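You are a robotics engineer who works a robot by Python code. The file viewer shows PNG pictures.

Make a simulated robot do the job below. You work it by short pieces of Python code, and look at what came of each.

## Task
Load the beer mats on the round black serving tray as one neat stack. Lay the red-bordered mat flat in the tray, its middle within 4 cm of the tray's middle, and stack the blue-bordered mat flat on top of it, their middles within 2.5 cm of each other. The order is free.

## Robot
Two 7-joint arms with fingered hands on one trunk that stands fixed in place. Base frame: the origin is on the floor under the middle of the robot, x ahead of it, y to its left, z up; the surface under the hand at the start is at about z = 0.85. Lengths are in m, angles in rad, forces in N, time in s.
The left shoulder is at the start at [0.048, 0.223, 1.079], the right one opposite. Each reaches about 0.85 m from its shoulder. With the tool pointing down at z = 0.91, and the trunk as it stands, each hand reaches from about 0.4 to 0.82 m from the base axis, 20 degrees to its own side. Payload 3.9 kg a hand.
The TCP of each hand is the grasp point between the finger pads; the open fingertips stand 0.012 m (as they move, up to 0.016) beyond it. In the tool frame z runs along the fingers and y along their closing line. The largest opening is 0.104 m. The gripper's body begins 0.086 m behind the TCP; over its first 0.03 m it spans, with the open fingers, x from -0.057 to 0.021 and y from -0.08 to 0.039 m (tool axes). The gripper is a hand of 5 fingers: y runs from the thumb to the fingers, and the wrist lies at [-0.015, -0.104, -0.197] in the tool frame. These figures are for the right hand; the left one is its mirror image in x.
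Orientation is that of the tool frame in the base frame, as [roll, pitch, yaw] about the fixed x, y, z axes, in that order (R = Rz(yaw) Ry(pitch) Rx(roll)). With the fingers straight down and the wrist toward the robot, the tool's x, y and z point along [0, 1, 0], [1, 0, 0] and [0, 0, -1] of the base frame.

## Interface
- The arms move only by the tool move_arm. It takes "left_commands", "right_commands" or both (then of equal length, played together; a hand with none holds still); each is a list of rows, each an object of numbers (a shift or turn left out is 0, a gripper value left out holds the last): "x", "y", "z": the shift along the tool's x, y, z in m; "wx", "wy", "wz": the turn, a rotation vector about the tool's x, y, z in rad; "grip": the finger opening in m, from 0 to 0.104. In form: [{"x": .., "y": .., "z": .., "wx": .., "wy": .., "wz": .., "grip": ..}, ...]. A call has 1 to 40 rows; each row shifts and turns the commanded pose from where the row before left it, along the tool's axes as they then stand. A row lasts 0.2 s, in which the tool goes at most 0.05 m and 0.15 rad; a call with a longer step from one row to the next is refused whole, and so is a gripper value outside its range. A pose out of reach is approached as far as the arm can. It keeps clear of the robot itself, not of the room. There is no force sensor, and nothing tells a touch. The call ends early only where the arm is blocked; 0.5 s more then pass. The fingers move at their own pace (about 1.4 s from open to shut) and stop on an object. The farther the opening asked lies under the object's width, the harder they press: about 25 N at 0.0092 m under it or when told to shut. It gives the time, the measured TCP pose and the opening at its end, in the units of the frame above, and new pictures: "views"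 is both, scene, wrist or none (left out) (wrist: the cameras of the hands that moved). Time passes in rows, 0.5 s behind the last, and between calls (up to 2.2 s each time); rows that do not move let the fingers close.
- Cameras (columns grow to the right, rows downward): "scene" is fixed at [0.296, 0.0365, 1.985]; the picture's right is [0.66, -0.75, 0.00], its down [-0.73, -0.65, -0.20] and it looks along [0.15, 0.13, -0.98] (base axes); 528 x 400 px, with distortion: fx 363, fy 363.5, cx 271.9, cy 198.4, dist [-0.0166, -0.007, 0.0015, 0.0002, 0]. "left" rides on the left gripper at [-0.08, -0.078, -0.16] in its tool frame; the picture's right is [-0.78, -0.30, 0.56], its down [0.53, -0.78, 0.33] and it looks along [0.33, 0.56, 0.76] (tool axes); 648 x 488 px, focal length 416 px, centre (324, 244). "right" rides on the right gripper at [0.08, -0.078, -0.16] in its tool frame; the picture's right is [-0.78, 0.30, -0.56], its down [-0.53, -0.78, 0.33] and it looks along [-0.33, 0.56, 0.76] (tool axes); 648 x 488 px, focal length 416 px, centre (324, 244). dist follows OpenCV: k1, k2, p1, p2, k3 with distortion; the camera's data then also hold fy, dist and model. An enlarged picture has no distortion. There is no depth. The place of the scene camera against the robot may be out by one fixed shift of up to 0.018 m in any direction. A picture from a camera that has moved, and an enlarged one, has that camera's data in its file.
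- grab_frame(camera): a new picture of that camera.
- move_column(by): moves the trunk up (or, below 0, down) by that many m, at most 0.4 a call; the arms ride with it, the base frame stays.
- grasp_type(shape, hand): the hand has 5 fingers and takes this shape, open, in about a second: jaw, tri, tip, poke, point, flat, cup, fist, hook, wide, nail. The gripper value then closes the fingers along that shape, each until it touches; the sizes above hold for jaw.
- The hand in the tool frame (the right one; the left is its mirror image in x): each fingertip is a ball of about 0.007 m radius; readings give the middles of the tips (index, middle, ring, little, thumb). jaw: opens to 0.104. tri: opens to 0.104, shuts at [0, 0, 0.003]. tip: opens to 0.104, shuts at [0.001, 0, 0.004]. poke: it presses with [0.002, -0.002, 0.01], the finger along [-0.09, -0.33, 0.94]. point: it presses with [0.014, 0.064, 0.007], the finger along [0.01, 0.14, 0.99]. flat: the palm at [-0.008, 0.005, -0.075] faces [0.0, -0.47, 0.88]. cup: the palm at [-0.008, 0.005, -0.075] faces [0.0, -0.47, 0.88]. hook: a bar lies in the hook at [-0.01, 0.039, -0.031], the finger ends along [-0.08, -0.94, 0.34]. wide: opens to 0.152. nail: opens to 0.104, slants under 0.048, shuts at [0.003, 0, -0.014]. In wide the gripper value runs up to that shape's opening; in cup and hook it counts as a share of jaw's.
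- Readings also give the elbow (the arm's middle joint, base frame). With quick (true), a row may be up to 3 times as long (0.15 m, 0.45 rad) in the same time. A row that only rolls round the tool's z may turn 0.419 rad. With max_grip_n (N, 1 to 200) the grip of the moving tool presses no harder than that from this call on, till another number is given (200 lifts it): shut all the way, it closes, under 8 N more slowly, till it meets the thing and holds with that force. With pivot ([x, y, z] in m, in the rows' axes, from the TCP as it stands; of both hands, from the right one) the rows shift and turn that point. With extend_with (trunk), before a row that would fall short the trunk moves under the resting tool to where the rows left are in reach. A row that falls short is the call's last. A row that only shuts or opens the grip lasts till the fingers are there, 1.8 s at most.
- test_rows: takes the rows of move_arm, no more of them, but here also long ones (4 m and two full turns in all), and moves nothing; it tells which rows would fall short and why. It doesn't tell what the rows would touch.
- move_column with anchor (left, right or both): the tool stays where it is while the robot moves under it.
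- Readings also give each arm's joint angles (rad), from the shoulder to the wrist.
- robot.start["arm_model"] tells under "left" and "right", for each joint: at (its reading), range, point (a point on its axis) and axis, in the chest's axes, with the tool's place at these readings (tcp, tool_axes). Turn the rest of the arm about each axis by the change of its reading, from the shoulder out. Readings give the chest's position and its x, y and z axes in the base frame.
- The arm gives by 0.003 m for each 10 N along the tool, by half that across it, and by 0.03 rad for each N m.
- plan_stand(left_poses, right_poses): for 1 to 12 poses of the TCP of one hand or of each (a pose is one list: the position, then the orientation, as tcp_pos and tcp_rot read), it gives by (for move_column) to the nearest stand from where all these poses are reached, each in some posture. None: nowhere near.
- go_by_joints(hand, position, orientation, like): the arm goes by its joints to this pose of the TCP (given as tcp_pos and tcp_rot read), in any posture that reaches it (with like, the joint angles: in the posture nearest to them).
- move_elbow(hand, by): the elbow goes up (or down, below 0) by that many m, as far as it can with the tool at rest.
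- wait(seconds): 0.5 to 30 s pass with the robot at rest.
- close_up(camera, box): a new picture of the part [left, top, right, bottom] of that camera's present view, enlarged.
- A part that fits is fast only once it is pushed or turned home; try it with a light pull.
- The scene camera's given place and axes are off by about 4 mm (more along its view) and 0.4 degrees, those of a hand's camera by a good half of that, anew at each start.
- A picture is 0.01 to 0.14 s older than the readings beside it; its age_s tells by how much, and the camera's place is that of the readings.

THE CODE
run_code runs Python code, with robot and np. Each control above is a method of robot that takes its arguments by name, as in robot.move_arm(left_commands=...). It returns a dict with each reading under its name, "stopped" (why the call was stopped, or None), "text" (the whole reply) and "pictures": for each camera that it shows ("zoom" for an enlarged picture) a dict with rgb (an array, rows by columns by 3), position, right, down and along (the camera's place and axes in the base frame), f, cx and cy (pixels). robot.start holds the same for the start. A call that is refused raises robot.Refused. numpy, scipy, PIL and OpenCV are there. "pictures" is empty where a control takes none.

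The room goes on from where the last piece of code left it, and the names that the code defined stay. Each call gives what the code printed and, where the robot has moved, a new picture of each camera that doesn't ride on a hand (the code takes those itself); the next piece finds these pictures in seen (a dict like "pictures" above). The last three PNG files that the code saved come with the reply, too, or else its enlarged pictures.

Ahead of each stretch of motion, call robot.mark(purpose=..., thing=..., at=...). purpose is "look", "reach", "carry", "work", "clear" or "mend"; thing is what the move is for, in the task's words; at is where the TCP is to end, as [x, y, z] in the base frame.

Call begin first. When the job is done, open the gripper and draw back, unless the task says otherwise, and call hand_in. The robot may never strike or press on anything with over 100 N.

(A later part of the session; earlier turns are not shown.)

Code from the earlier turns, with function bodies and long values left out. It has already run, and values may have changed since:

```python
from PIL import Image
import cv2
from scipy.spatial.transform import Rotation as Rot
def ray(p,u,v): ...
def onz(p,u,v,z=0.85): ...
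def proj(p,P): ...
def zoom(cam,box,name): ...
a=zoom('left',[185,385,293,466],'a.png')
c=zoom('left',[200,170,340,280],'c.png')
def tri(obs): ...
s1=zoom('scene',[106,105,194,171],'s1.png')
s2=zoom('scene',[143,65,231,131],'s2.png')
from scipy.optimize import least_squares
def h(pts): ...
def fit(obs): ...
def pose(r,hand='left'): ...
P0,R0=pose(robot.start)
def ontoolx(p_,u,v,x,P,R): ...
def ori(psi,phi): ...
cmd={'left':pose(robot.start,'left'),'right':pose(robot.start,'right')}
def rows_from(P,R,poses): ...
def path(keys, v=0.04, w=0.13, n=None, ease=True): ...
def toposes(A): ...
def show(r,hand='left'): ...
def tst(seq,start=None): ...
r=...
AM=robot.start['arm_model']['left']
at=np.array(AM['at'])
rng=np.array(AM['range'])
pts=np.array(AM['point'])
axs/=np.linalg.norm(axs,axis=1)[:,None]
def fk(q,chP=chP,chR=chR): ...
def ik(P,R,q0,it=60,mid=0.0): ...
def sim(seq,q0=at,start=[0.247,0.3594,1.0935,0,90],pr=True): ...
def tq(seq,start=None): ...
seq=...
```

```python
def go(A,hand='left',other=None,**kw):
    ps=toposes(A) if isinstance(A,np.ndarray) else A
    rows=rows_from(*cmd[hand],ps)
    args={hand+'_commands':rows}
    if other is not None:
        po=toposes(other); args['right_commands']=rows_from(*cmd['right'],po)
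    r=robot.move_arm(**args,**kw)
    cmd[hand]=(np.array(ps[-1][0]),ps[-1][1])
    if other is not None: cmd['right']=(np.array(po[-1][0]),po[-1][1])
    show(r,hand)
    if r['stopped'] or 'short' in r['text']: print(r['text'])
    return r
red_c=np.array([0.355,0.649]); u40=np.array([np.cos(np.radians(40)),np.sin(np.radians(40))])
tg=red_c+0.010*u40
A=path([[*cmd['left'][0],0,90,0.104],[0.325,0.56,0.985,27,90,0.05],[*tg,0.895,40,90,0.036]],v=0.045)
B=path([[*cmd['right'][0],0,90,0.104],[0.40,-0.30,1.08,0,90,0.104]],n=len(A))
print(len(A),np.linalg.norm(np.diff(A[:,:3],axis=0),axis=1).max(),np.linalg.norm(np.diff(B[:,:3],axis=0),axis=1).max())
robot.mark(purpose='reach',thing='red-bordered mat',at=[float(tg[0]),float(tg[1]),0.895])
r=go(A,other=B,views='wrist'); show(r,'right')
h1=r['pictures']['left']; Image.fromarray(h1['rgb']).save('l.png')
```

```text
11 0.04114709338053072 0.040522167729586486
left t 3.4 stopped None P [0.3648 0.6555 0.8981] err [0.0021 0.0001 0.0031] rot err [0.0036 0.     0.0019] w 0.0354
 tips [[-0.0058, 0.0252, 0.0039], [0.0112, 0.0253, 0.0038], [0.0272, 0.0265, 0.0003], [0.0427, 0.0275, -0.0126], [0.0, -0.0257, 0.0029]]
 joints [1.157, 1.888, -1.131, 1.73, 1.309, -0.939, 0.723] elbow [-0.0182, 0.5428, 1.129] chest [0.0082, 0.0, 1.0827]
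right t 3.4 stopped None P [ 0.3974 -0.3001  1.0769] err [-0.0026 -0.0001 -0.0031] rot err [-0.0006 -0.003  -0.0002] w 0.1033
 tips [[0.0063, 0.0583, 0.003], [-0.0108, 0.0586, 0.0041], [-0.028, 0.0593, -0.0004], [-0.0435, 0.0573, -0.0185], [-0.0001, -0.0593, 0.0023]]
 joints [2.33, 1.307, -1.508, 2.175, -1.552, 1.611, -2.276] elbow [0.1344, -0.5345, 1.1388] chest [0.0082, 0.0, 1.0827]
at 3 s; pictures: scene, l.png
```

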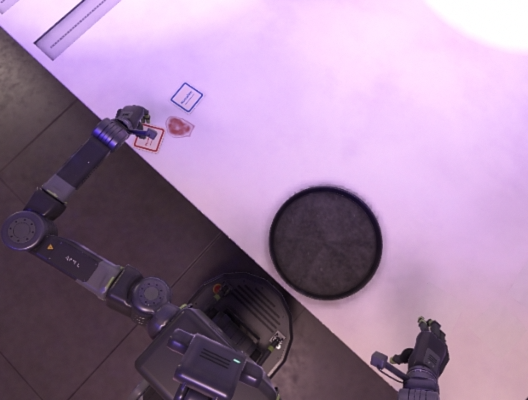

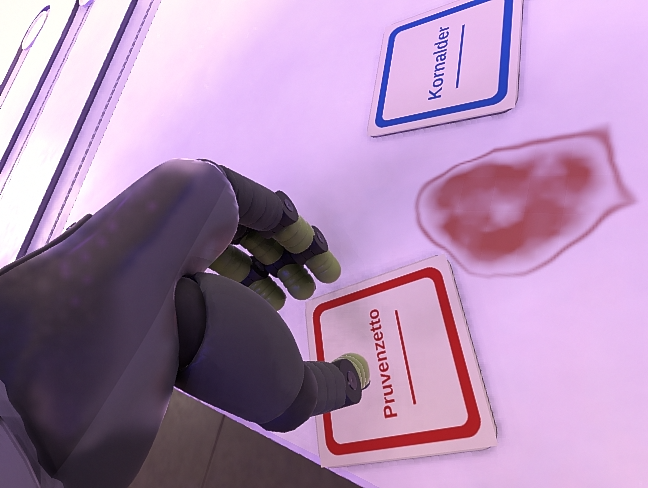

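```python
print({k:v for k,v in h1.items() if k!='rgb'})
m1=zoom('left',[270,240,520,488],'m1.png')
m2=zoom('left',[290,410,394,488],'m2.png')
m3=zoom('left',[350,0,560,150],'m3.png')
```

```text
{'position': array([0.3586, 0.5423, 1.0584]), 'right': array([ 0.2687, -0.787 , -0.5553]), 'down': array([-0.9401, -0.0889, -0.329 ]), 'along': array([ 0.2096,  0.6105, -0.7638]), 'f': 415.8, 'cx': 324.0, 'cy': 244.0, 'age_s': 0.047}
at 3 s; pictures: m1.png, m2.png, m3.png
```

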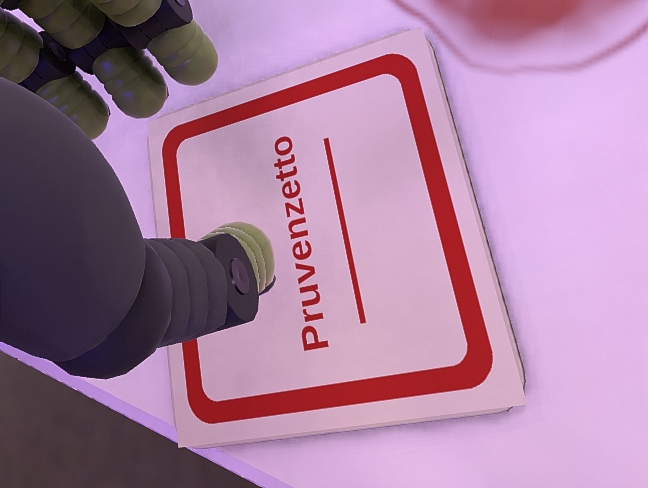

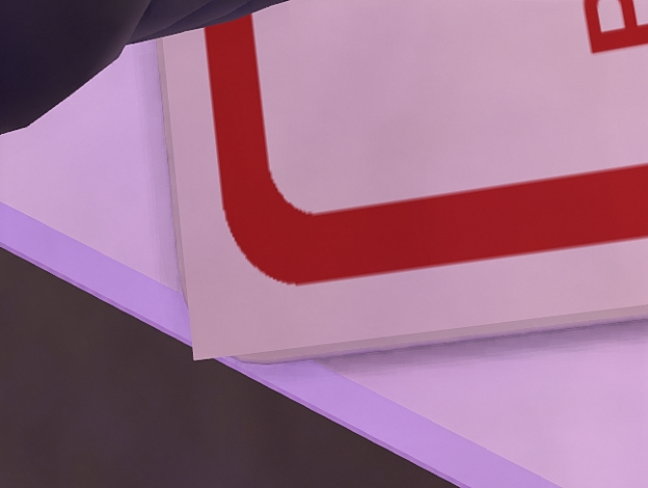

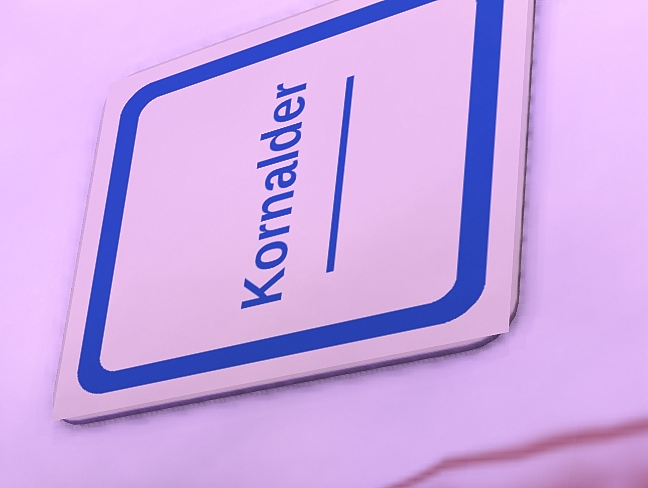

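```python
print('corner tri',tri([(a,263,385),(m2,193,359)]))
redpx=[(148,120),(421,27),(524,405),(179,446)]
for zz in(0.85,0.853,0.856):
    P=np.array([onz(m1,*q,zz) for q in redpx]); print(zz,P[:,:2].round(4).tolist(),P.mean(0),[round(np.linalg.norm(P[i]-P[(i+1)%4]),4) for i in range(4)],[round(np.degrees(np.arctan2(*(P[(i+1)%4]-P[i])[[1,0]])),1) for i in range(4)])
    P=np.array([onz(m3,*q,zz) for q in [(107,83),(54,419),(509,331)]]); print('  blue',P[:,:2].round(4).tolist(),(P[0]+P[2])/2,np.linalg.norm(P[0]-P[1]),np.linalg.norm(P[2]-P[1]))
# scene: red-blue distance gives scale
rs=np.array([onz(s1,*q,0.853) for q in [(210,103),(364,144),(312,295),(154,252)]]); bs=np.array([onz(s2,*q,0.853) for q in [(250,92),(376,179),(274,301),(154,211)]])
print(rs,bs,rs.mean(0),bs.mean(0),[np.linalg.norm(rs[i]-rs[(i+1)%4]) for i in range(4)],[np.linalg.norm(bs[i]-bs[(i+1)%4]) for i in range(4)])
print('stain tip',tri([(c,276,455),(h1,*[0,0])])[0] if False else '')
for q in [(0,204),(0,246),(560,487),(460,487)]: print('edge',onz(m2,*q,0.85),onz(m2,*q,0.846))
print('thick',onz(m3,400,348,0.853),onz(m3,401,361,0.85))
st=[(417,205),(430,180),(490,152),(608,127),(612,165),(636,202),(560,255),(500,277),(450,258)]
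print(np.array([onz(h1,*q,0.85) for q in st])[:,:2])
```

```text
corner tri (array([0.2924, 0.6688, 0.8518]), [np.float64(0.0010124306377238621), np.float64(0.001012430637723699)])
0.85 [[0.3769, 0.7106], [0.4179, 0.6274], [0.3342, 0.5857], [0.2928, 0.6687]] [0.3555 0.6481 0.85  ] [np.float64(0.0927), np.float64(0.0935), np.float64(0.0927), np.float64(0.0939)] [np.float64(-63.7), np.float64(-153.5), np.float64(116.5), np.float64(26.5)]
  blue [[0.5876, 0.7102], [0.4951, 0.6984], [0.5056, 0.606]] [0.5466 0.6581 0.85  ] 0.09325387897937407 0.09294965777729398
0.853 [[0.3766, 0.7082], [0.4171, 0.6262], [0.3345, 0.5851], [0.2938, 0.6669]] [0.3555 0.6466 0.853 ] [np.float64(0.0914), np.float64(0.0922), np.float64(0.0914), np.float64(0.0926)] [np.float64(-63.7), np.float64(-153.5), np.float64(116.5), np.float64(26.5)]
  blue [[0.5843, 0.7077], [0.4932, 0.6961], [0.5034, 0.6051]] [0.5439 0.6564 0.853 ] 0.09191145269848103 0.09161161088030796
0.856 [[0.3764, 0.7057], [0.4162, 0.625], [0.3349, 0.5845], [0.2947, 0.6651]] [0.3556 0.6451 0.856 ] [np.float64(0.0901), np.float64(0.0908), np.float64(0.09), np.float64(0.0912)] [np.float64(-63.7), np.float64(-153.5), np.float64(116.5), np.float64(26.5)]
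  blue [[0.5811, 0.7053], [0.4912, 0.6939], [0.5013, 0.6042]] [0.5412 0.6547 0.856 ] 0.09056902641758799 0.09027356398332194
[[0.3751 0.692  0.853 ]
 [0.4151 0.6101 0.853 ]
 [0.3334 0.569  0.853 ]
 [0.293  0.652  0.853 ]] [[0.5813 0.6898 0.853 ]
 [0.5901 0.5983 0.853 ]
 [0.4983 0.5897 0.853 ]
 [0.4923 0.6788 0.853 ]] [0.3542 0.6308 0.853 ] [0.5405 0.6391 0.853 ] [np.float64(0.09118285281244799), np.float64(0.09143626790704781), np.float64(0.0923545941450956), np.float64(0.09129530422068016)] [np.float64(0.09193176953858825), np.float64(0.09222455930411469), np.float64(0.08926346080633925), np.float64(0.08963913126098029)]
stain tip 
edge [0.2965 0.6929 0.85  ] [0.2953 0.6957 0.846 ]
edge [0.2932 0.6916 0.85  ] [0.292  0.6945 0.846 ]
edge [0.2968 0.6337 0.85  ] [0.2957 0.6355 0.846 ]
edge [0.2934 0.642  0.85  ] [0.2921 0.6439 0.846 ]
thick [0.5022 0.6237 0.853 ] [0.5015 0.6242 0.85  ]
[[0.4456 0.65  ]
 [0.4617 0.6456]
 [0.4784 0.6144]
 [0.4891 0.5617]
 [0.4688 0.5581]
 [0.4505 0.5476]
 [0.4232 0.5732]
 [0.4092 0.5973]
 [0.4159 0.6238]]
at 3 s; pictures: none, as the robot has not moved
```

```python
cmd['left']=(cmd['left'][0]+np.array([0.001,0,0.0015]),cmd['left'][1])
P=cmd['left'][0].copy()
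A=np.array([[P[0]-0.001,P[1]-0.001,z_,40,90,0.036] for z_ in (0.886,0.873,0.864,0.860)])
robot.mark(purpose='reach',thing='red-bordered mat',at=[float(x) for x in A[-1,:3]])
r=go(A,views='wrist')
h2=r['pictures']['left']; Image.fromarray(h2['rgb']).save('l.png'); print(h2['position'])
m1=zoom('left',[230,190,560,440],'m1.png')
```

```text
left t 4.5 stopped None P [0.3646 0.653  0.8648] err [ 0.0019 -0.0014  0.0048] rot err [-0.0006 -0.001   0.0019] w 0.0358
 tips [[-0.0059, 0.0247, 0.0038], [0.0112, 0.0253, 0.0038], [0.0272, 0.0265, 0.0003], [0.0427, 0.0275, -0.0126], [0.0, -0.0257, 0.0029]]
 joints [1.124, 1.878, -1.218, 1.737, 1.25, -0.829, 0.794] elbow [-0.0144, 0.5389, 1.1282] chest [0.0082, -0.0006, 1.0812]
[0.355  0.5412 1.023 ]
at 4 s; pictures: scene, l.png, m1.png
```

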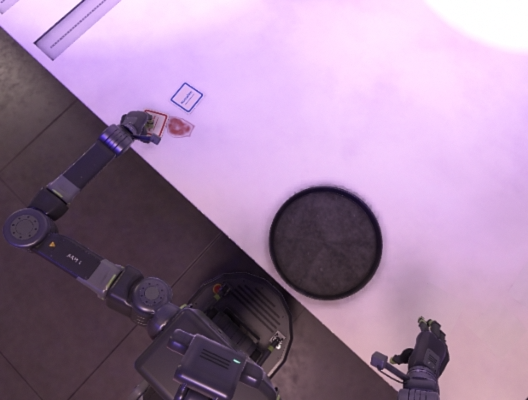

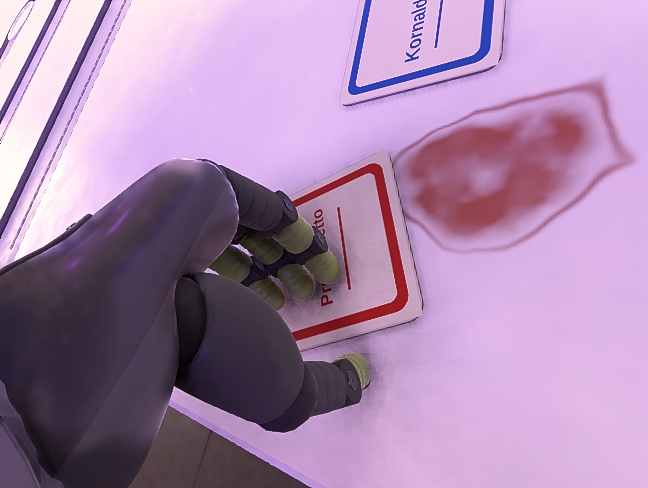

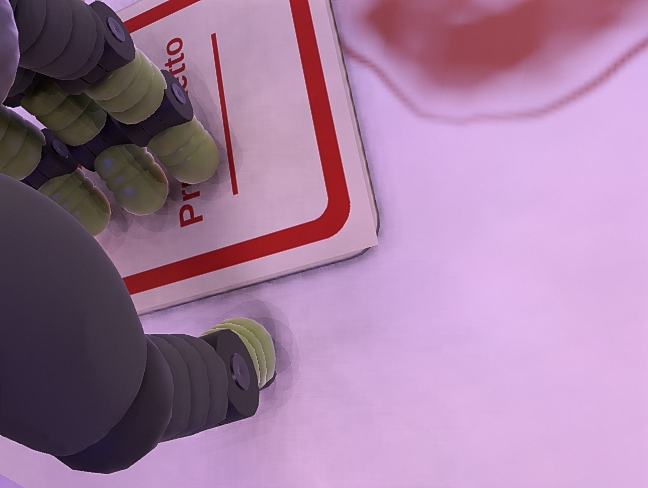

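```python
s3=zoom('scene',[120,80,208,146],'s3.png')
m4=zoom('left',[270,130,460,360],'m4.png')
for zz in (0.85,0.853):
    Q=np.array([onz(h2,*q,zz) for q in [(387,151),(422,316),(300,350)]]); print(zz,Q,np.linalg.norm(Q[0]-Q[1]),np.degrees(np.arctan2(*(Q[0]-Q[1])[[1,0]])),np.degrees(np.arctan2(*(Q[2]-Q[1])[[1,0]])))
    print('blue',onz(h2,340,104,zz),onz(h2,500,63,zz))
print('stain',onz(h2,602,80,0.85),onz(h2,634,159,0.85))
print('index ray',onz(h2,324,267,0.86),'thumb',onz(h2,353,370,0.86))
```

```text
0.85 [[0.4594 0.6565 0.85  ]
 [0.376  0.6163 0.85  ]
 [0.3462 0.6763 0.85  ]] 0.0925576446689128 25.73038074431583 116.37278300497135
blue [0.4945 0.6994 0.85  ] [0.5049 0.606  0.85  ]
0.853 [[0.4576 0.6545 0.853 ]
 [0.3756 0.615  0.853 ]
 [0.3464 0.674  0.853 ]] 0.09095259880760216 25.73038074431585 116.37278300497131
blue [0.4921 0.6966 0.853 ] [0.5023 0.6049 0.853 ]
stain [0.4873 0.5623 0.85  ] [0.45   0.5483 0.85  ]
index ray [0.3888 0.6684 0.86  ] thumb [0.3456 0.6373 0.86  ]
at 4 s; pictures: s3.png, m4.png
```

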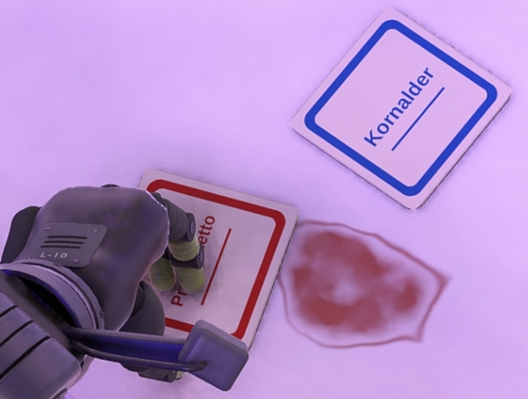

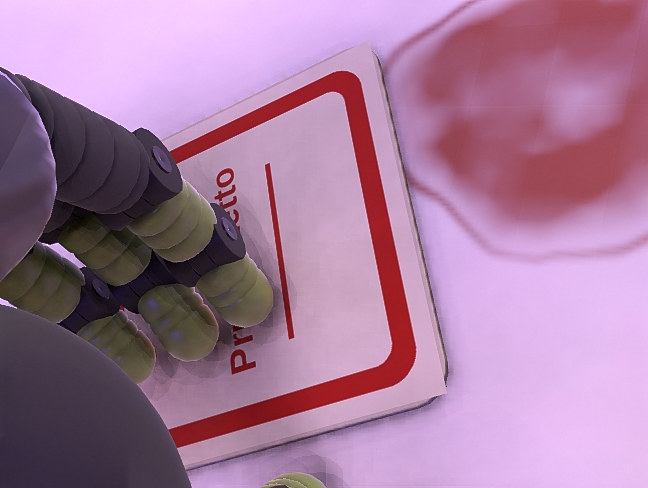

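```python
def topview(p_,x0,x1,y0,y1,z,res=0.0004):
    xs=np.arange(x1,x0,-res); ys=np.arange(y1,y0,-res)
    X,Y=np.meshgrid(xs,ys,indexing='ij'); Q=np.stack([X,Y,np.full_like(X,z)],-1)-np.array(p_['position'])
    c_=np.stack([Q@p_['right'],Q@p_['down'],Q@p_['along']],-1)
    U=(p_['cx']+p_['f']*c_[...,0]/c_[...,2]).astype('float32'); V=(p_['cy']+p_['f']*c_[...,1]/c_[...,2]).astype('float32')
    return cv2.remap(p_['rgb'],U,V,cv2.INTER_CUBIC),xs,ys
T1,xs,ys=topview(h1,0.40,0.56,0.53,0.72,0.851); T2,_,_=topview(h2,0.40,0.56,0.53,0.72,0.851)
g1=T1[...,1].astype('float32'); g2=T2[...,1].astype('float32')
out=[]
for (x,y) in [(0.503,0.692),(0.512,0.614),(0.535,0.66),(0.482,0.565),(0.452,0.556),(0.43,0.59),(0.46,0.62),(0.505,0.655)]:
    i=np.argmin(abs(xs-x)); j=np.argmin(abs(ys-y)); k=30
    t=g1[i-k:i+k,j-k:j+k]; s=g2[i-k-10:i+k+10,j-k-10:j+k+10]
    m=cv2.matchTemplate(s,t,cv2.TM_CCOEFF_NORMED); ii,jj=np.unravel_index(m.argmax(),m.shape)
    if 0<ii<20 and 0<jj<20:
        di=0.5*(m[ii-1,jj]-m[ii+1,jj])/(m[ii-1,jj]-2*m[ii,jj]+m[ii+1,jj]); dj=0.5*(m[ii,jj-1]-m[ii,jj+1])/(m[ii,jj-1]-2*m[ii,jj]+m[ii,jj+1])
        d=-np.array([ii+di-10,jj+dj-10])*0.0004; print(x,y,d,m.max()); out.append((np.array([x,y,0.851]),proj(h2,[x+d[0],y+d[1],0.851])))
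def camR(p_): return np.c_[p_['right'],p_['down'],p_['along']]
def res(x):
    Rn=Rot.from_rotvec(x[3:]).as_matrix()@camR(h2); q=dict(h2,position=h2['position']+x[:3],right=Rn[:,0],down=Rn[:,1],along=Rn[:,2])
    return np.r_[np.concatenate([proj(q,X)-u for X,u in out])/0.3,x[3:]/0.004]
s=least_squares(res,np.zeros(6)); print(s.x,s.fun)
print('cam disp',h2['position']+s.x[:3]-h1['position'],'rot',Rot.from_matrix(Rot.from_rotvec(s.x[3:]).as_matrix()@camR(h2)@camR(h1).T).as_rotvec())
print(fk([1.157, 1.888, -1.131, 1.73, 1.309, -0.939, 0.723])[0],fk([1.124, 1.878, -1.218, 1.737, 1.25, -0.829, 0.794])[0])
for _ in range(3): print(robot.grab_frame(camera='left')['pictures']['left']['position'])
m5=zoom('left',[260,225,368,306],'m5.png')
```

```text
0.503 0.692 [-0.0011  0.001 ] 0.96909785
0.512 0.614 [-0.0013  0.0006] 0.9596319
0.535 0.66 [-0.001   0.0008] 0.9368844
0.482 0.565 [-0.0015  0.0004] 0.9973529
0.452 0.556 [-0.002   0.0006] 0.9692306
0.43 0.59 [-0.0015  0.0006] 0.9981019
0.46 0.62 [-0.0016  0.0007] 0.9947036
0.505 0.655 [-0.0008 -0.0025] 0.9733859
[ 0.0023 -0.0011  0.001  -0.0004  0.0043  0.0058] [  4.481   -1.7059   3.0002   0.0197   4.2049  -0.9005  -0.2405   1.3122
   0.2136  -1.5396   0.0481   0.3032   2.6902  -1.4179 -14.6217   4.0944
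  -0.103    1.085    1.4521]
cam disp [-0.0013 -0.0022 -0.0344] rot [ 0.0027 -0.0011  0.0058]
[0.3655 0.6524 0.9034] [0.3647 0.6519 0.8667]
[0.355  0.5412 1.023 ]
[0.355  0.5412 1.023 ]
[0.355  0.5412 1.023 ]
at 4 s; pictures: m5.png
```

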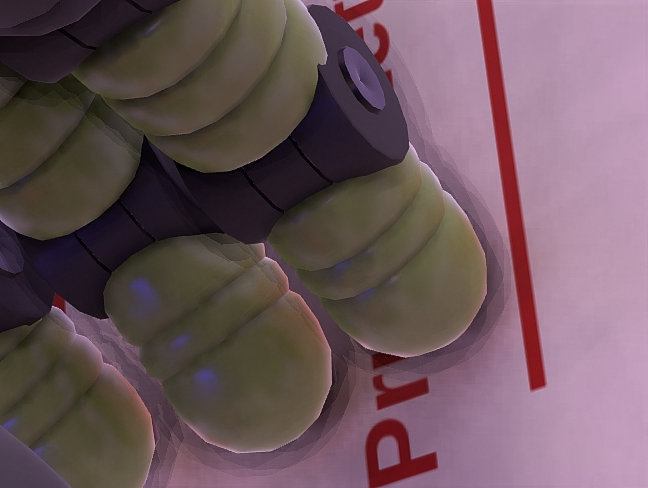

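```python
P=cmd['left'][0].copy()
seq=[[P[0]-0.087,P[1],0.8585,40,90],[0.275,0.66,0.875,40,55],[0.275,0.665,0.86,40,15],[0.31,0.65,0.93,34,38],[0.40,0.56,0.97,5,50],[0.49,0.28,0.97,-30,50],[0.475,0.0,0.92,-45,48],[0.455,0.03,0.875,-45,72],[0.48,0.15,0.96,-30,85],[0.55,0.655,0.9,26,90]]
print(tq(seq))
A=np.array([[P[0]-d,P[1],0.8585,40,90,0.036] for d in (0,0.006,0.018,0.032,0.044,0.05)])
robot.mark(purpose='work',thing='red-bordered mat',at=[float(P[0]-0.087),float(P[1]),0.8585])
r=go(A,views='wrist')
h3=r['pictures']['left']; Image.fromarray(h3['rgb']).save('l.png'); print(h3['position'])
```

```text
every row is in reach
left t 6.1 stopped None P [0.3143 0.6523 0.8631] err [ 0.0016 -0.0021  0.0046] rot err [-0.0076 -0.003   0.0029] w 0.0359
 tips [[-0.0059, 0.0247, 0.0038], [0.0112, 0.0253, 0.0038], [0.0272, 0.0265, 0.0003], [0.0427, 0.0275, -0.0126], [0.0, -0.0257, 0.0029]]
 joints [1.159, 2.026, -1.33, 1.845, 1.267, -0.731, 0.782] elbow [-0.0603, 0.524, 1.1482] chest [0.0071, -0.0001, 1.0816]
[0.3048 0.5394 1.0214]
at 6 s; pictures: scene, l.png
```

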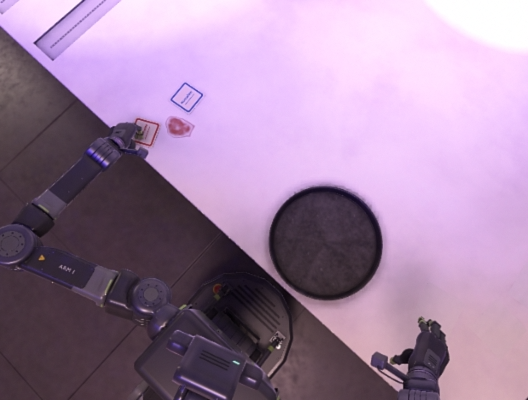

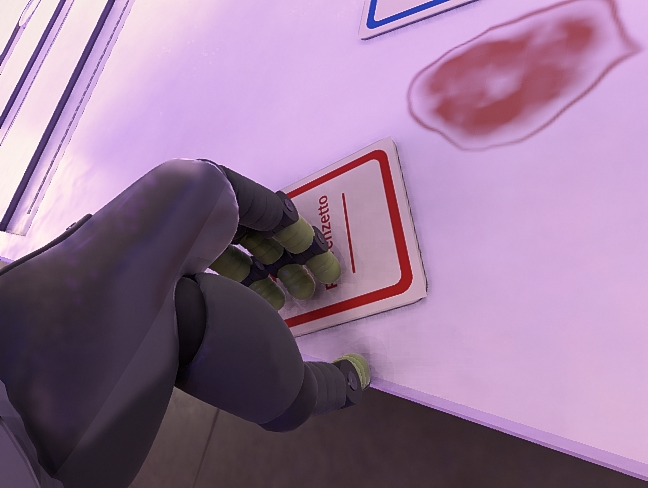

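```python
m4=zoom('left',[260,125,460,355],'m4.png')
def matfrom(p_,nr,fr,z,L=0.092):
    A_,B_=onz(p_,*nr,z),onz(p_,*fr,z); u=(B_-A_); l=np.linalg.norm(u); u/=l; v=np.array([-u[1],u[0],0])
    return (A_+B_)/2+v*l/2, np.degrees(np.arctan2(u[1],u[0])), l
for zz in(0.85,0.852): print(matfrom(h3,(425,296),(390,137),zz), 'index',onz(h3,324,267,zz+0.007),'middle',onz(h3,300,284,zz+0.007))
print('edge',onz(h3,400,398,0.845),onz(h3,640,486,0.845),onz(h3,400,391,0.8485))
```

```text
(array([0.3577, 0.6766, 0.85  ]), np.float64(25.731402253643186), np.float64(0.09221147495279584)) index [0.3407 0.6685 0.857 ] middle [0.3298 0.6806 0.857 ]
(array([0.357, 0.675, 0.852]), np.float64(25.731402253643182), np.float64(0.09113549508170139)) index [0.3403 0.6669 0.859 ] middle [0.3295 0.6789 0.859 ]
edge [0.2914 0.618  0.845 ] [0.2901 0.5354 0.845 ] [0.2944 0.6172 0.8485]
at 6 s; pictures: m4.png
```

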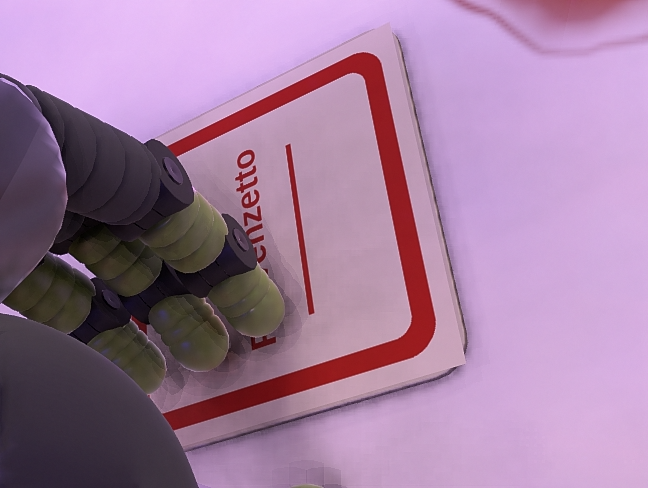

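```python
P=cmd['left'][0].copy()
A=np.array([[P[0]-d,P[1],0.858,40,90,0.036] for d in (0.005,0.016,0.029,0.040,0.046)])
robot.mark(purpose='work',thing='red-bordered mat',at=[float(x) for x in A[-1,:3]])
r=go(A,views='wrist')
h4=r['pictures']['left']; Image.fromarray(h4['rgb']).save('l.png'); print(h4['position'])
m4=zoom('left',[260,125,460,355],'m4.png')
s3=zoom('scene',[96,100,184,166],'s3.png')
```

```text
left t 7.6 stopped None P [0.2685 0.6524 0.8639] err [ 0.0018 -0.002   0.0059] rot err [-0.0136 -0.008   0.0029] w 0.0362
 tips [[-0.0053, 0.0252, 0.0043], [0.0112, 0.0253, 0.0038], [0.0272, 0.0265, 0.0003], [0.0427, 0.0275, -0.0126], [0.0, -0.0257, 0.0029]]
 joints [1.162, 2.159, -1.41, 1.916, 1.309, -0.634, 0.73] elbow [-0.0918, 0.5067, 1.1638] chest [0.0069, -0.0006, 1.0816]
[0.2572 0.5403 1.0218]
at 8 s; pictures: scene, l.png, m4.png, s3.png
```

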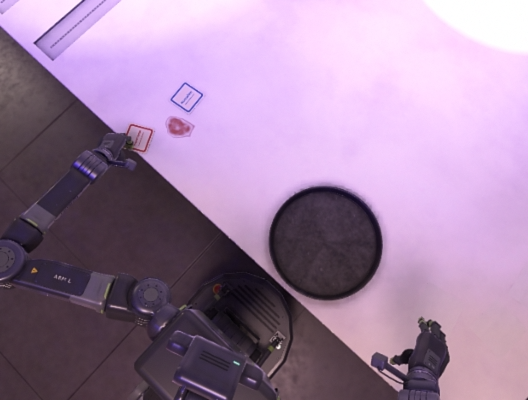

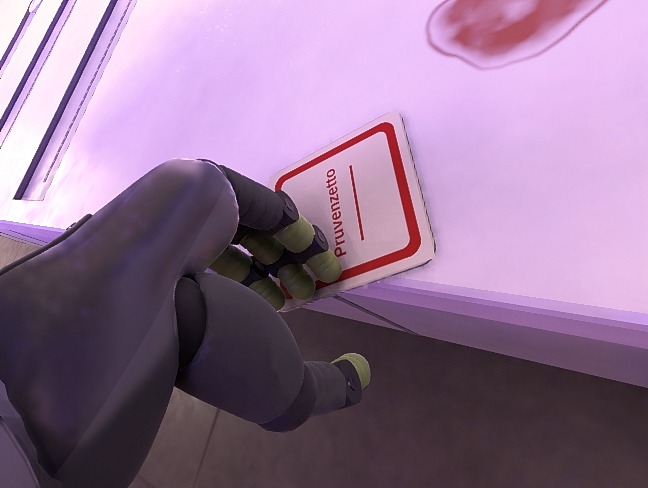

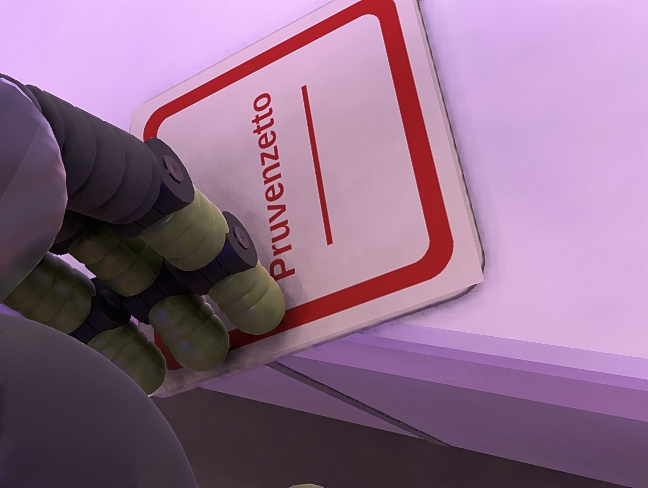

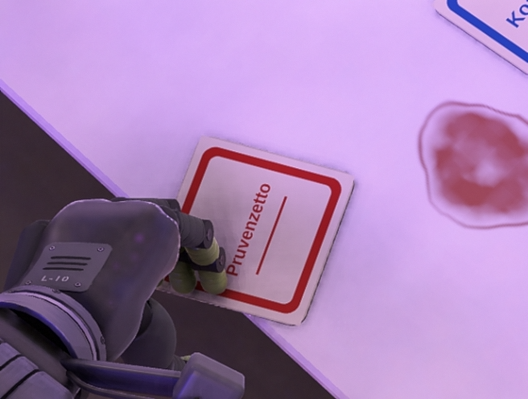

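```python
m6=zoom('left',[250,100,460,330],'m6.png')
for zz in(0.85,0.852): print(matfrom(h4,(434,258),(399,111),zz), 'index',onz(h4,324,267,zz+0.007),'middle',onz(h4,300,284,zz+0.007))
for q in [(640,318),(640,326),(640,332),(640,350),(400,277),(400,283)]: print(q,onz(h4,*q,0.8485),onz(h4,*q,0.844))
```

```text
(array([0.3289, 0.6771, 0.85  ]), np.float64(25.53841836681308), np.float64(0.09114104347115357)) index [0.2943 0.6701 0.857 ] middle [0.2833 0.6823 0.857 ]
(array([0.3281, 0.6755, 0.852 ]), np.float64(25.538418366813055), np.float64(0.09008003015949871)) index [0.2938 0.6685 0.859 ] middle [0.283  0.6805 0.859 ]
(640, 318) [0.2949 0.5409 0.8485] [0.2958 0.5409 0.844 ]
(640, 326) [0.2922 0.5406 0.8485] [0.2931 0.5406 0.844 ]
(640, 332) [0.2902 0.5405 0.8485] [0.291  0.5405 0.844 ]
(640, 350) [0.2842 0.54   0.8485] [0.2849 0.54   0.844 ]
(400, 277) [0.2968 0.6313 0.8485] [0.2978 0.6337 0.844 ]
(400, 283) [0.294  0.6306 0.8485] [0.2949 0.6329 0.844 ]
at 8 s; pictures: m6.png
```

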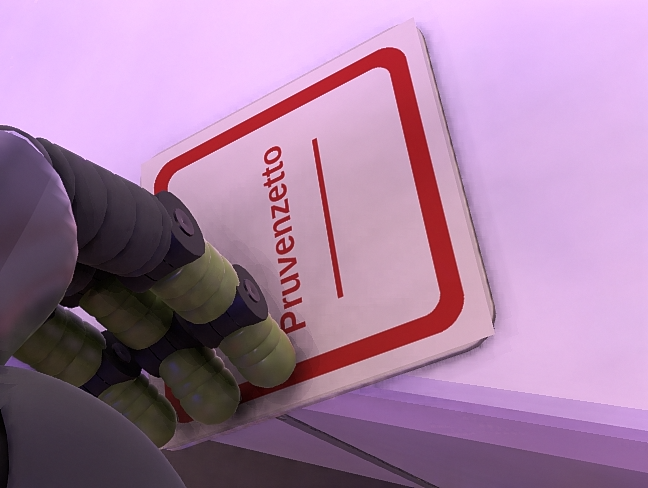

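```python
from PIL import ImageDraw
camT=np.array([-0.08,-0.078,-0.16])
RcT=np.array([[-0.78,-0.30,0.56],[0.53,-0.78,0.33],[0.33,0.56,0.76]]).T
print('cam axes in tool from start',R0.T@camR(h0left), R0.T@(h0left['position']-P0))
RcT=R0.T@camR(h0left)
def toolfromcam(p_):
    R=camR(p_)@RcT.T; return np.array(p_['position'])-R@camT,R
def overlay(p_,tips,name,extra=()):
    P,R=toolfromcam(p_); im=Image.fromarray(p_['rgb']).convert('RGB'); d=ImageDraw.Draw(im)
    for t in tips:
        X=P+R@np.array(t); u,v=proj(p_,X); rr=p_['f']*0.007/((X-p_['position'])@p_['along'])
        d.ellipse([u-rr,v-rr,u+rr,v+rr],outline=(0,255,0))
    for X in extra:
        u,v=proj(p_,X); d.ellipse([u-3,v-3,u+3,v+3],outline=(255,255,0))
    im.save(name)
m7=zoom('left',[240,220,400,400],'m7.png')
overlay(m7,r['left_fingertips'],'m7.png')
for hh in (h1,h2,h3,h4):
    P,R=toolfromcam(hh); print(P,Rot.from_matrix(ori(40,90).T@R).as_rotvec())
```

```text
cam axes in tool from start [[-0.7779  0.5328  0.3331]
 [-0.2942 -0.7773  0.556 ]
 [ 0.5553  0.3345  0.7615]] [-0.0796 -0.0761 -0.1603]
[0.3664 0.6534 0.8981] [0.0055 0.0022 0.0035]
[0.3637 0.6528 0.8631] [-0.0006  0.0011  0.0035]
[0.3151 0.6514 0.8619] [-0.0085 -0.0023  0.0058]
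[0.2684 0.6524 0.8625] [-0.013  -0.0044  0.0071]
at 8 s; pictures: m7.png
```

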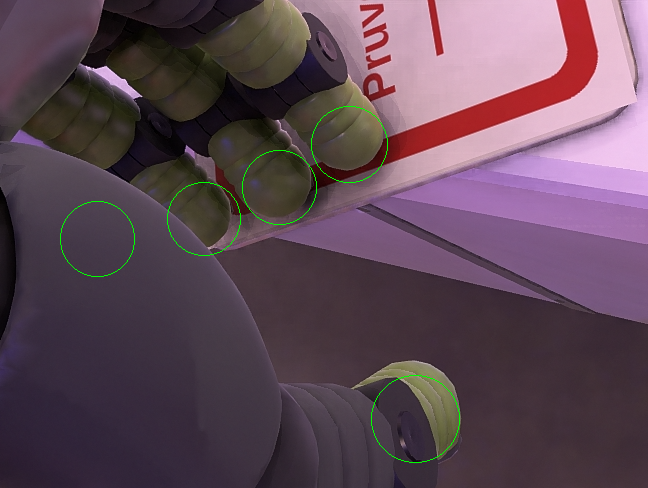

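```python
def uv(psi): a_=np.radians(psi); return np.array([np.cos(a_),np.sin(a_)]),np.array([-np.sin(a_),np.cos(a_)])
u,v=uv(25.5); c0=np.array([0.325,0.676]); P=cmd['left'][0].copy()
land=c0+0.0347*u-0.0026*v; end=land-0.027*u
A1=path([[*P,40,90,0.036],[P[0]+0.006,P[1]+0.003,0.876,39,91,0.036],[*(land-0.025*u),0.883,28,96,0.036],[*land,0.872,25.5,97,0.036]],v=0.03)
A2=np.array([[*land,0.8625,25.5,97,0.036],[*(land-0.005*u),0.862,25.5,97,0.036],[*(land-0.014*u),0.862,25.5,97,0.036],[*(land-0.023*u),0.862,25.5,97,0.036],[*end,0.862,25.5,97,0.036]])
print(A1)
print(tq(np.r_[A1,A2].tolist()+[[0.275,0.66,0.875,40,55],[0.275,0.665,0.86,40,15],[0.31,0.65,0.93,34,38],[0.40,0.56,0.97,5,50],[0.49,0.28,0.97,-30,50],[0.475,0.0,0.92,-45,48],[0.455,0.03,0.875,-45,72]]))
robot.mark(purpose='mend',thing='red-bordered mat',at=[float(end[0]),float(end[1]),0.862])
r=go(np.r_[A1,A2],views='wrist')
h5=r['pictures']['left']; Image.fromarray(h5['rgb']).save('l.png'); print(toolfromcam(h5)[0])
s3=zoom('scene',[96,100,184,166],'s3.png')
```

```text
[[ 0.2685  0.6555  0.8672 39.702  90.3785  0.036 ]
 [ 0.2818  0.6607  0.8788 37.3204 92.0089  0.036 ]
 [ 0.3074  0.6685  0.8819 32.4906 94.1713  0.036 ]
 [ 0.333   0.6771  0.883  28.2514 95.8964  0.036 ]
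 [ 0.3503  0.6849  0.877  26.1828 96.7409  0.036 ]
 [ 0.3574  0.6886  0.872  25.5    97.      0.036 ]]
every row is in reach
left t 10.4 stopped None P [0.3361 0.6766 0.8655] err [ 0.003  -0.0004  0.0035] rot err [-0.0186 -0.0019  0.0011] w 0.0349
 tips [[-0.0053, 0.0252, 0.0043], [0.0112, 0.0253, 0.0038], [0.0272, 0.0265, 0.0003], [0.0427, 0.0275, -0.0126], [0.0, -0.0257, 0.0029]]
 joints [1.115, 1.888, -1.22, 1.545, 1.679, -0.829, 0.152] elbow [-0.0196, 0.5399, 1.1308] chest [0.0075, 0.0002, 1.0816]
[0.3355 0.6776 0.8655]
at 10 s; pictures: scene, l.png, s3.png
```

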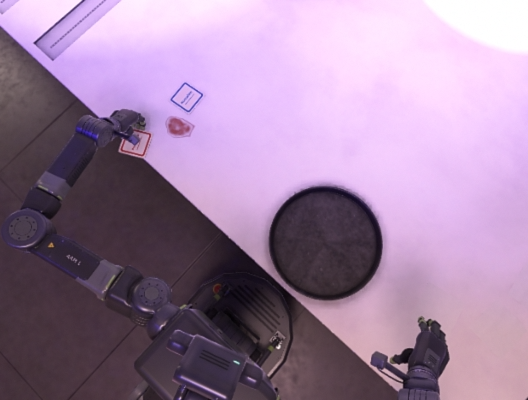

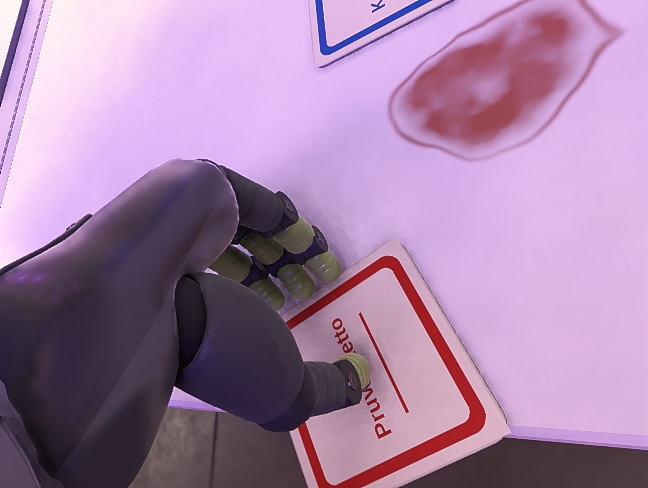

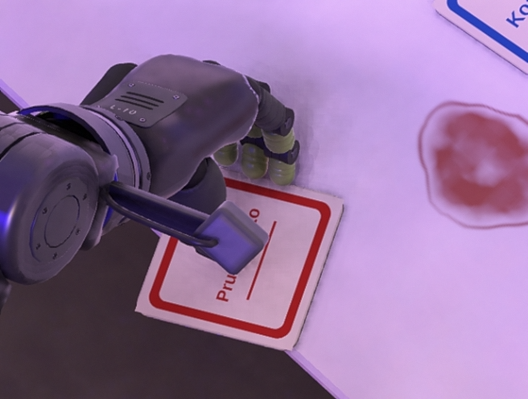

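```python
for zz in(0.85,0.852): print(matfrom(h5,(510,431),(397,238),zz))
print('edge',onz(h5,640,434,0.8495),onz(h5,640,447,0.845),onz(h5,520,427,0.8495),onz(h5,520,439,0.845))
Pt,Rt=toolfromcam(h5); print([ (Pt+Rt@np.array(t)).round(4).tolist() for t in r['left_fingertips']])
m7=zoom('left',[270,220,430,340],'m7.png')
m8=zoom('left',[450,390,558,471],'m8.png')
```

```text
(array([0.3132, 0.6707, 0.85  ]), np.float64(27.190469157485236), np.float64(0.09308813859933443))
(array([0.3132, 0.6697, 0.852 ]), np.float64(27.19046915748527), np.float64(0.09207022565675013))
edge [0.2955 0.5677 0.8495] [0.2909 0.5681 0.845 ] [0.2947 0.6044 0.8495] [0.2899 0.6055 0.845 ]
[[0.36, 0.6834, 0.8585], [0.353, 0.6983, 0.859], [0.3476, 0.7135, 0.8624], [0.343, 0.7285, 0.8751], [0.3121, 0.6665, 0.8653]]
at 10 s; pictures: m7.png, m8.png
```

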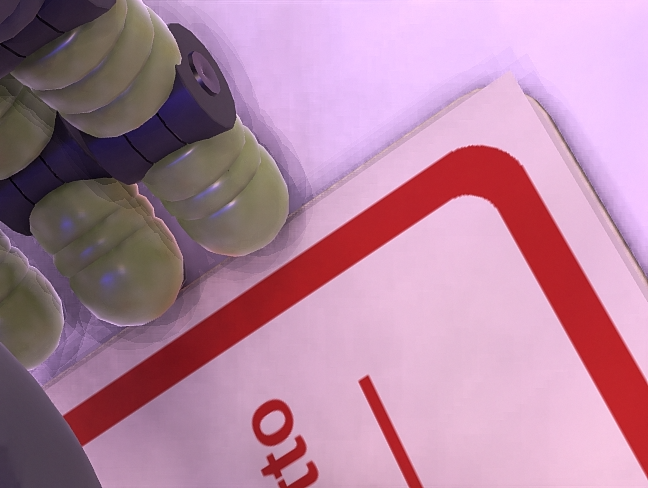

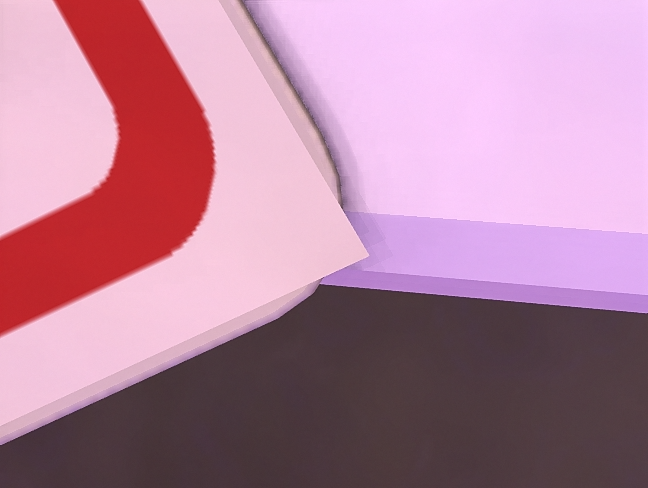

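```python
def tipsat(w):
    hw=w/2+0.0075
    return dict(index=[-0.006,hw,0.004],middle=[0.011,hw,0.004],ring=[0.027,hw+0.001,0.0],thumb=[0,-hw,0.003],thumbIP=[0,-hw+0.002,-0.021])
def boxdist(X,c,half,psi=0):
    u_,v_=uv(psi); d=X-c; q=np.abs([d[:2]@u_,d[:2]@v_,d[2]])-half
    return np.linalg.norm(np.maximum(q,0))+min(q.max(),0)
def clear(A,mc,mpsi,xe=0.2875,zt=0.850):
    for q in A:
        R=ori(*q[3:5]); o=[]
        for k,t in tipsat(q[5]).items():
            X=q[:3]+R@np.array(t); rr=0.011 if k=='thumbIP' else 0.007
            o.append('%s %.0f/%.0f'%(k,1000*(boxdist(X,np.r_[mc,zt+0.0013],np.array([0.046,0.046,0.0013]),mpsi)-rr),1000*(boxdist(X,np.array([xe+0.5,0.5,zt-0.2]),np.array([0.5,2,0.2]))-rr)))
        print(q.round(3),' '.join(o))
P=cmd['left'][0].copy()
A=path([[*P,25.5,97,0.036],[P[0],P[1],0.877,27,95,0.04],[0.300,0.668,0.890,35,80,0.06],[0.270,0.658,0.882,40,55,0.06],[0.270,0.658,0.862,40,30,0.055],[0.276,0.6625,0.856,40,15,0.04]],v=0.025,w=0.13)
clear(A,np.array([0.310,0.669]),27.2)
rest=[[0.285,0.665,0.90,40,22],[0.31,0.65,0.94,36,40],[0.40,0.56,0.97,5,50],[0.49,0.28,0.97,-30,50],[0.475,0.0,0.92,-40,48],[0.455,0.03,0.875,-40,72],[0.48,0.15,0.96,-25,85],[0.55,0.655,0.9,26,90]]
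print(len(A),tq(A.tolist()+rest))
```

```text
[ 0.333  0.677  0.87  26.167 96.17   0.038] index 5/7 middle 5/7 ring 9/10 thumb 11/13 thumbIP 30/33
[ 0.329  0.676  0.882 28.827 92.221  0.045] index 18/20 middle 18/20 ring 22/24 thumb 21/23 thumbIP 41/43
[ 0.314  0.672  0.888 32.417 86.045  0.055] index 27/30 middle 27/30 ring 31/34 thumb 23/26 thumbIP 43/46
[ 0.299  0.668  0.89  35.166 79.461  0.06 ] index 33/36 middle 33/36 ring 37/40 thumb 21/28 thumbIP 41/47
[ 0.288  0.664  0.889 37.179 72.605  0.06 ] index 37/39 middle 37/39 ring 41/43 thumb 18/30 thumbIP 37/47
[ 0.278  0.661  0.887 38.842 65.656  0.06 ] index 39/41 middle 39/41 ring 43/46 thumb 18/33 thumbIP 36/48
[ 0.271  0.658  0.884 39.853 58.586  0.06 ] index 40/43 middle 40/43 ring 44/47 thumb 18/35 thumbIP 35/47
[ 0.27   0.658  0.88  40.    51.444  0.06 ] index 41/43 middle 41/43 ring 44/48 thumb 14/32 thumbIP 30/43
[ 0.27   0.658  0.874 40.    44.298  0.059] index 38/41 middle 38/41 ring 41/46 thumb 11/29 thumbIP 24/39
[ 0.27   0.658  0.867 40.    37.153  0.057] index 34/37 middle 34/37 ring 37/43 thumb 12/25 thumbIP 20/35
[ 0.27   0.658  0.862 40.    30.007  0.055] index 31/33 middle 31/34 ring 34/41 thumb 15/22 thumbIP 18/33
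[ 0.272  0.659  0.859 40.    22.861  0.05 ] index 27/30 middle 27/31 ring 30/39 thumb 15/16 thumbIP 14/29
[ 0.275  0.661  0.857 40.    17.501  0.043] index 24/26 middle 24/28 ring 26/35 thumb 15/10 thumbIP 10/23
[ 0.276  0.662  0.856 40.    15.     0.04 ] index 22/25 middle 22/26 ring 24/34 thumb 14/8 thumbIP 8/21
14 every row is in reach
at 10 s; pictures: scene
```

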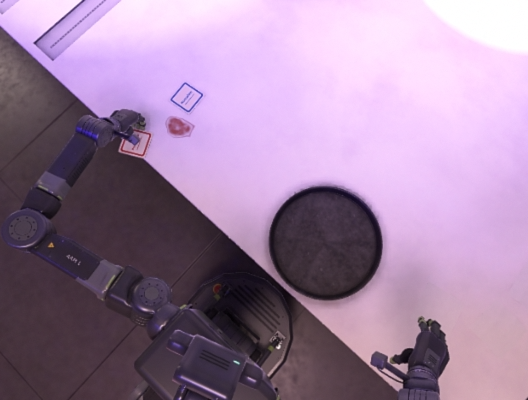

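```python
A=path([[*P,25.5,97,0.036],[P[0],P[1],0.877,27,95,0.04],[0.299,0.667,0.890,35,80,0.058],[0.267,0.655,0.882,40,55,0.058],[0.267,0.655,0.862,40,30,0.055],[0.2755,0.662,0.856,40,15,0.04]],v=0.025,w=0.125)
robot.mark(purpose='reach',thing='red-bordered mat',at=[0.2755,0.662,0.856])
r=go(A,views='wrist')
h6=r['pictures']['left']; Image.fromarray(h6['rgb']).save('l.png'); print(toolfromcam(h6)[0])
m7=zoom('left',[220,190,480,420],'m7.png')
s3=zoom('scene',[96,110,184,176],'s3.png')
```

```text
left t 13.8 stopped None P [0.2745 0.6603 0.8558] err [-0.001  -0.0017 -0.0002] rot err [ 0.0004  0.0027 -0.0018] w 0.0396
 tips [[-0.0057, 0.0257, 0.0047], [0.0114, 0.0274, 0.0045], [0.0269, 0.0277, 0.0001], [0.0436, 0.0289, -0.0125], [0.0, -0.0257, 0.0029]]
 joints [2.239, 2.466, -2.531, 1.841, -1.679, -0.885, 2.649] elbow [-0.1579, 0.4355, 0.9379] chest [0.007, 0.0003, 1.0812]
[0.2747 0.6605 0.855 ]
at 14 s; pictures: scene, l.png, m7.png, s3.png
```

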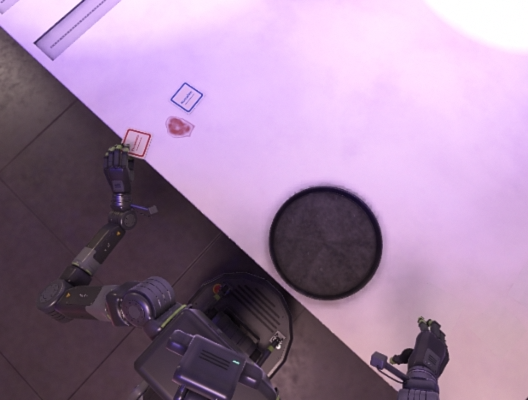

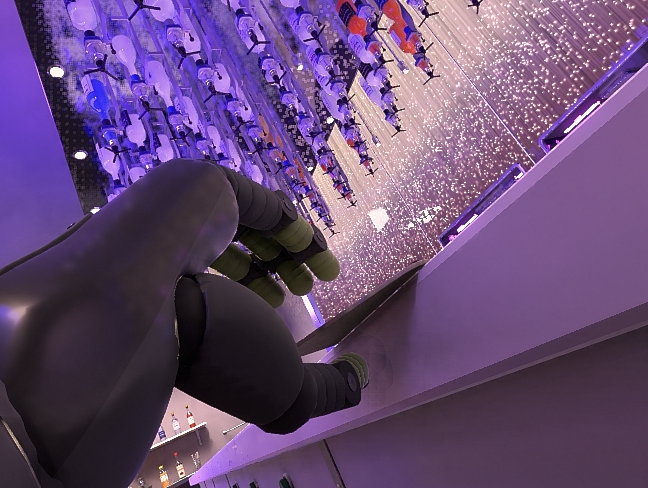

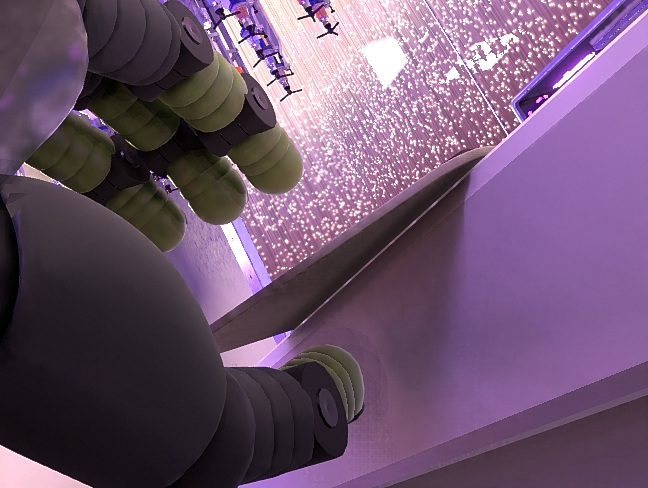

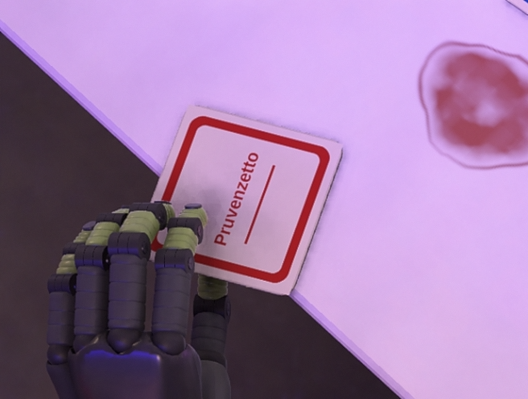

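```python
Q=np.array([onz(s3,*q,0.852) for q in [(190,103),(344,144),(291,296)]]); mc=(Q[0]+Q[2])/2; u,v=uv(27.2); print(Q,mc)
Pt,Rt=pose(r); tips=[Pt+Rt@np.array(t) for t in r['left_fingertips']]
X=onz(s3,193,219,tips[0][2]); print('index seen',X,'reading',tips[0],'shift',tips[0]-X)
sh=tips[0]-X; mcr=mc+sh; print('mat centre, reading frame',mcr)
for k,t in tipsat(0.002).items():
    X=Pt+Rt@np.array(t)-mcr; print(k,X[:2]@u,X[:2]@v,X[2])
mm=np.array([0.3115,0.670,0.851])
cs=[mm+np.r_[a_*0.046*u+b_*0.046*v,0] for a_,b_ in((-1,-1),(-1,0),(-1,1),(1,-1))]+[np.array([0.289,y_,0.846]) for y_ in(0.6,0.63,0.66,0.7)]
overlay(m7,r['left_fingertips'],'m7.png',cs)
car=[[0.2755,0.662,0.856,40,15,0],[0.279,0.664,0.885,40,19,0],[0.31,0.65,0.94,36,40,0],[0.40,0.56,0.97,5,50,0],[0.49,0.28,0.97,-28,50,0],[0.475,0.0,0.95,-40,48,0]]
A=path(car,v=0.045,w=0.13); print(len(A),tq(A.tolist()+[[0.475,0.0,0.92,-40,48],[0.455,0.03,0.875,-40,72],[0.48,0.15,0.96,-25,85],[0.55,0.655,0.9,26,90]]))
```

```text
[[0.3331 0.7134 0.852 ]
 [0.3732 0.6315 0.852 ]
 [0.2916 0.5902 0.852 ]] [0.3124 0.6518 0.852 ]
index seen [0.287  0.6475 0.8794] reading [0.2867 0.6632 0.8794] shift [-0.0003  0.0156 -0.    ]
mat centre, reading frame [0.3121 0.6674 0.852 ]
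index -0.029438332284948625 0.006344747157642558 0.010978637718078499
middle -0.03325556272681191 0.02291062965009696 0.010961637720911854
ring -0.040360741724940814 0.03769472990733179 0.012948295967460055
thumb -0.03601715641154496 0.010969450656021056 -0.005187103547431127
thumbIP -0.05810159968379628 0.005888959841620971 0.002965563405137872
23 every row is in reach
at 14 s; pictures: scene, m7.png
```

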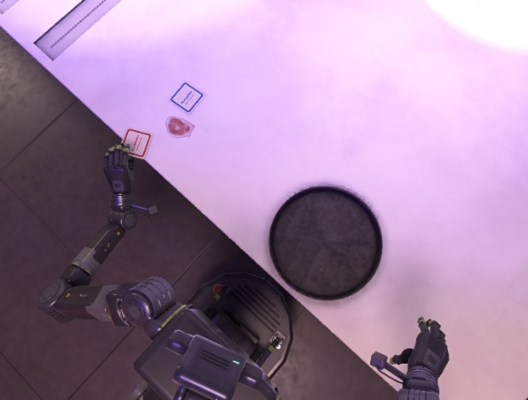

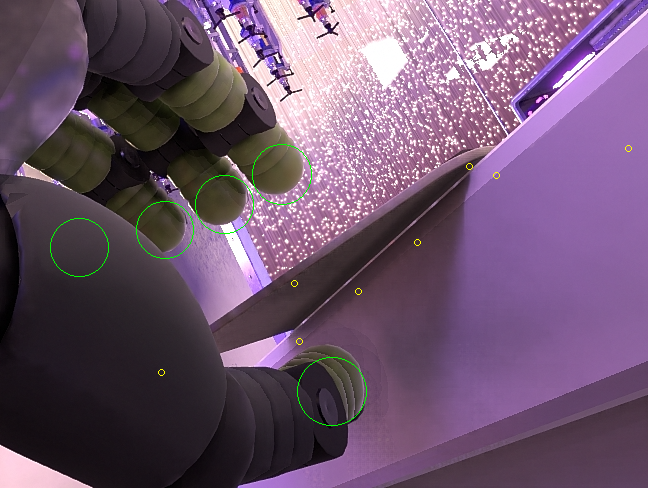

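```python
A=np.array([[0.278,0.664,0.860,40,15,0.022]])
ps=toposes(A)+[(A[0,:3],ori(40,15),0.0)]+toposes(np.array([[0.279,0.6645,0.868,40,15,0],[0.281,0.665,0.885,40,19,0],[0.287,0.663,0.903,39.5,24,0],[0.292,0.661,0.913,39,28,0]]))
robot.mark(purpose='carry',thing='red-bordered mat',at=[0.475,0.0,0.92])
r=go(ps,views='wrist',max_grip_n=10)
h7=r['pictures']['left']; Image.fromarray(h7['rgb']).save('l.png'); print(toolfromcam(h7)[0])
m7=zoom('left',[220,190,480,420],'m7.png')
s3=zoom('scene',[96,100,184,166],'s3.png')
```

```text
left t 16.6 stopped None P [0.2921 0.658  0.9129] err [ 0.0001 -0.003  -0.0001] rot err [-0.0005 -0.0001 -0.0056] w 0.0001
 tips [[-0.0059, 0.0041, 0.0048], [0.0112, 0.0029, 0.0031], [0.0285, 0.0009, 0.0015], [0.043, 0.0025, -0.0118], [-0.0006, -0.0077, 0.0028]]
 joints [1.876, 2.34, -2.203, 2.084, -1.105, -0.745, 2.365] elbow [-0.1645, 0.4702, 1.0311] chest [0.0067, 0.0014, 1.0834]
[0.292  0.658  0.9128]
at 17 s; pictures: scene, l.png, m7.png, s3.png
```

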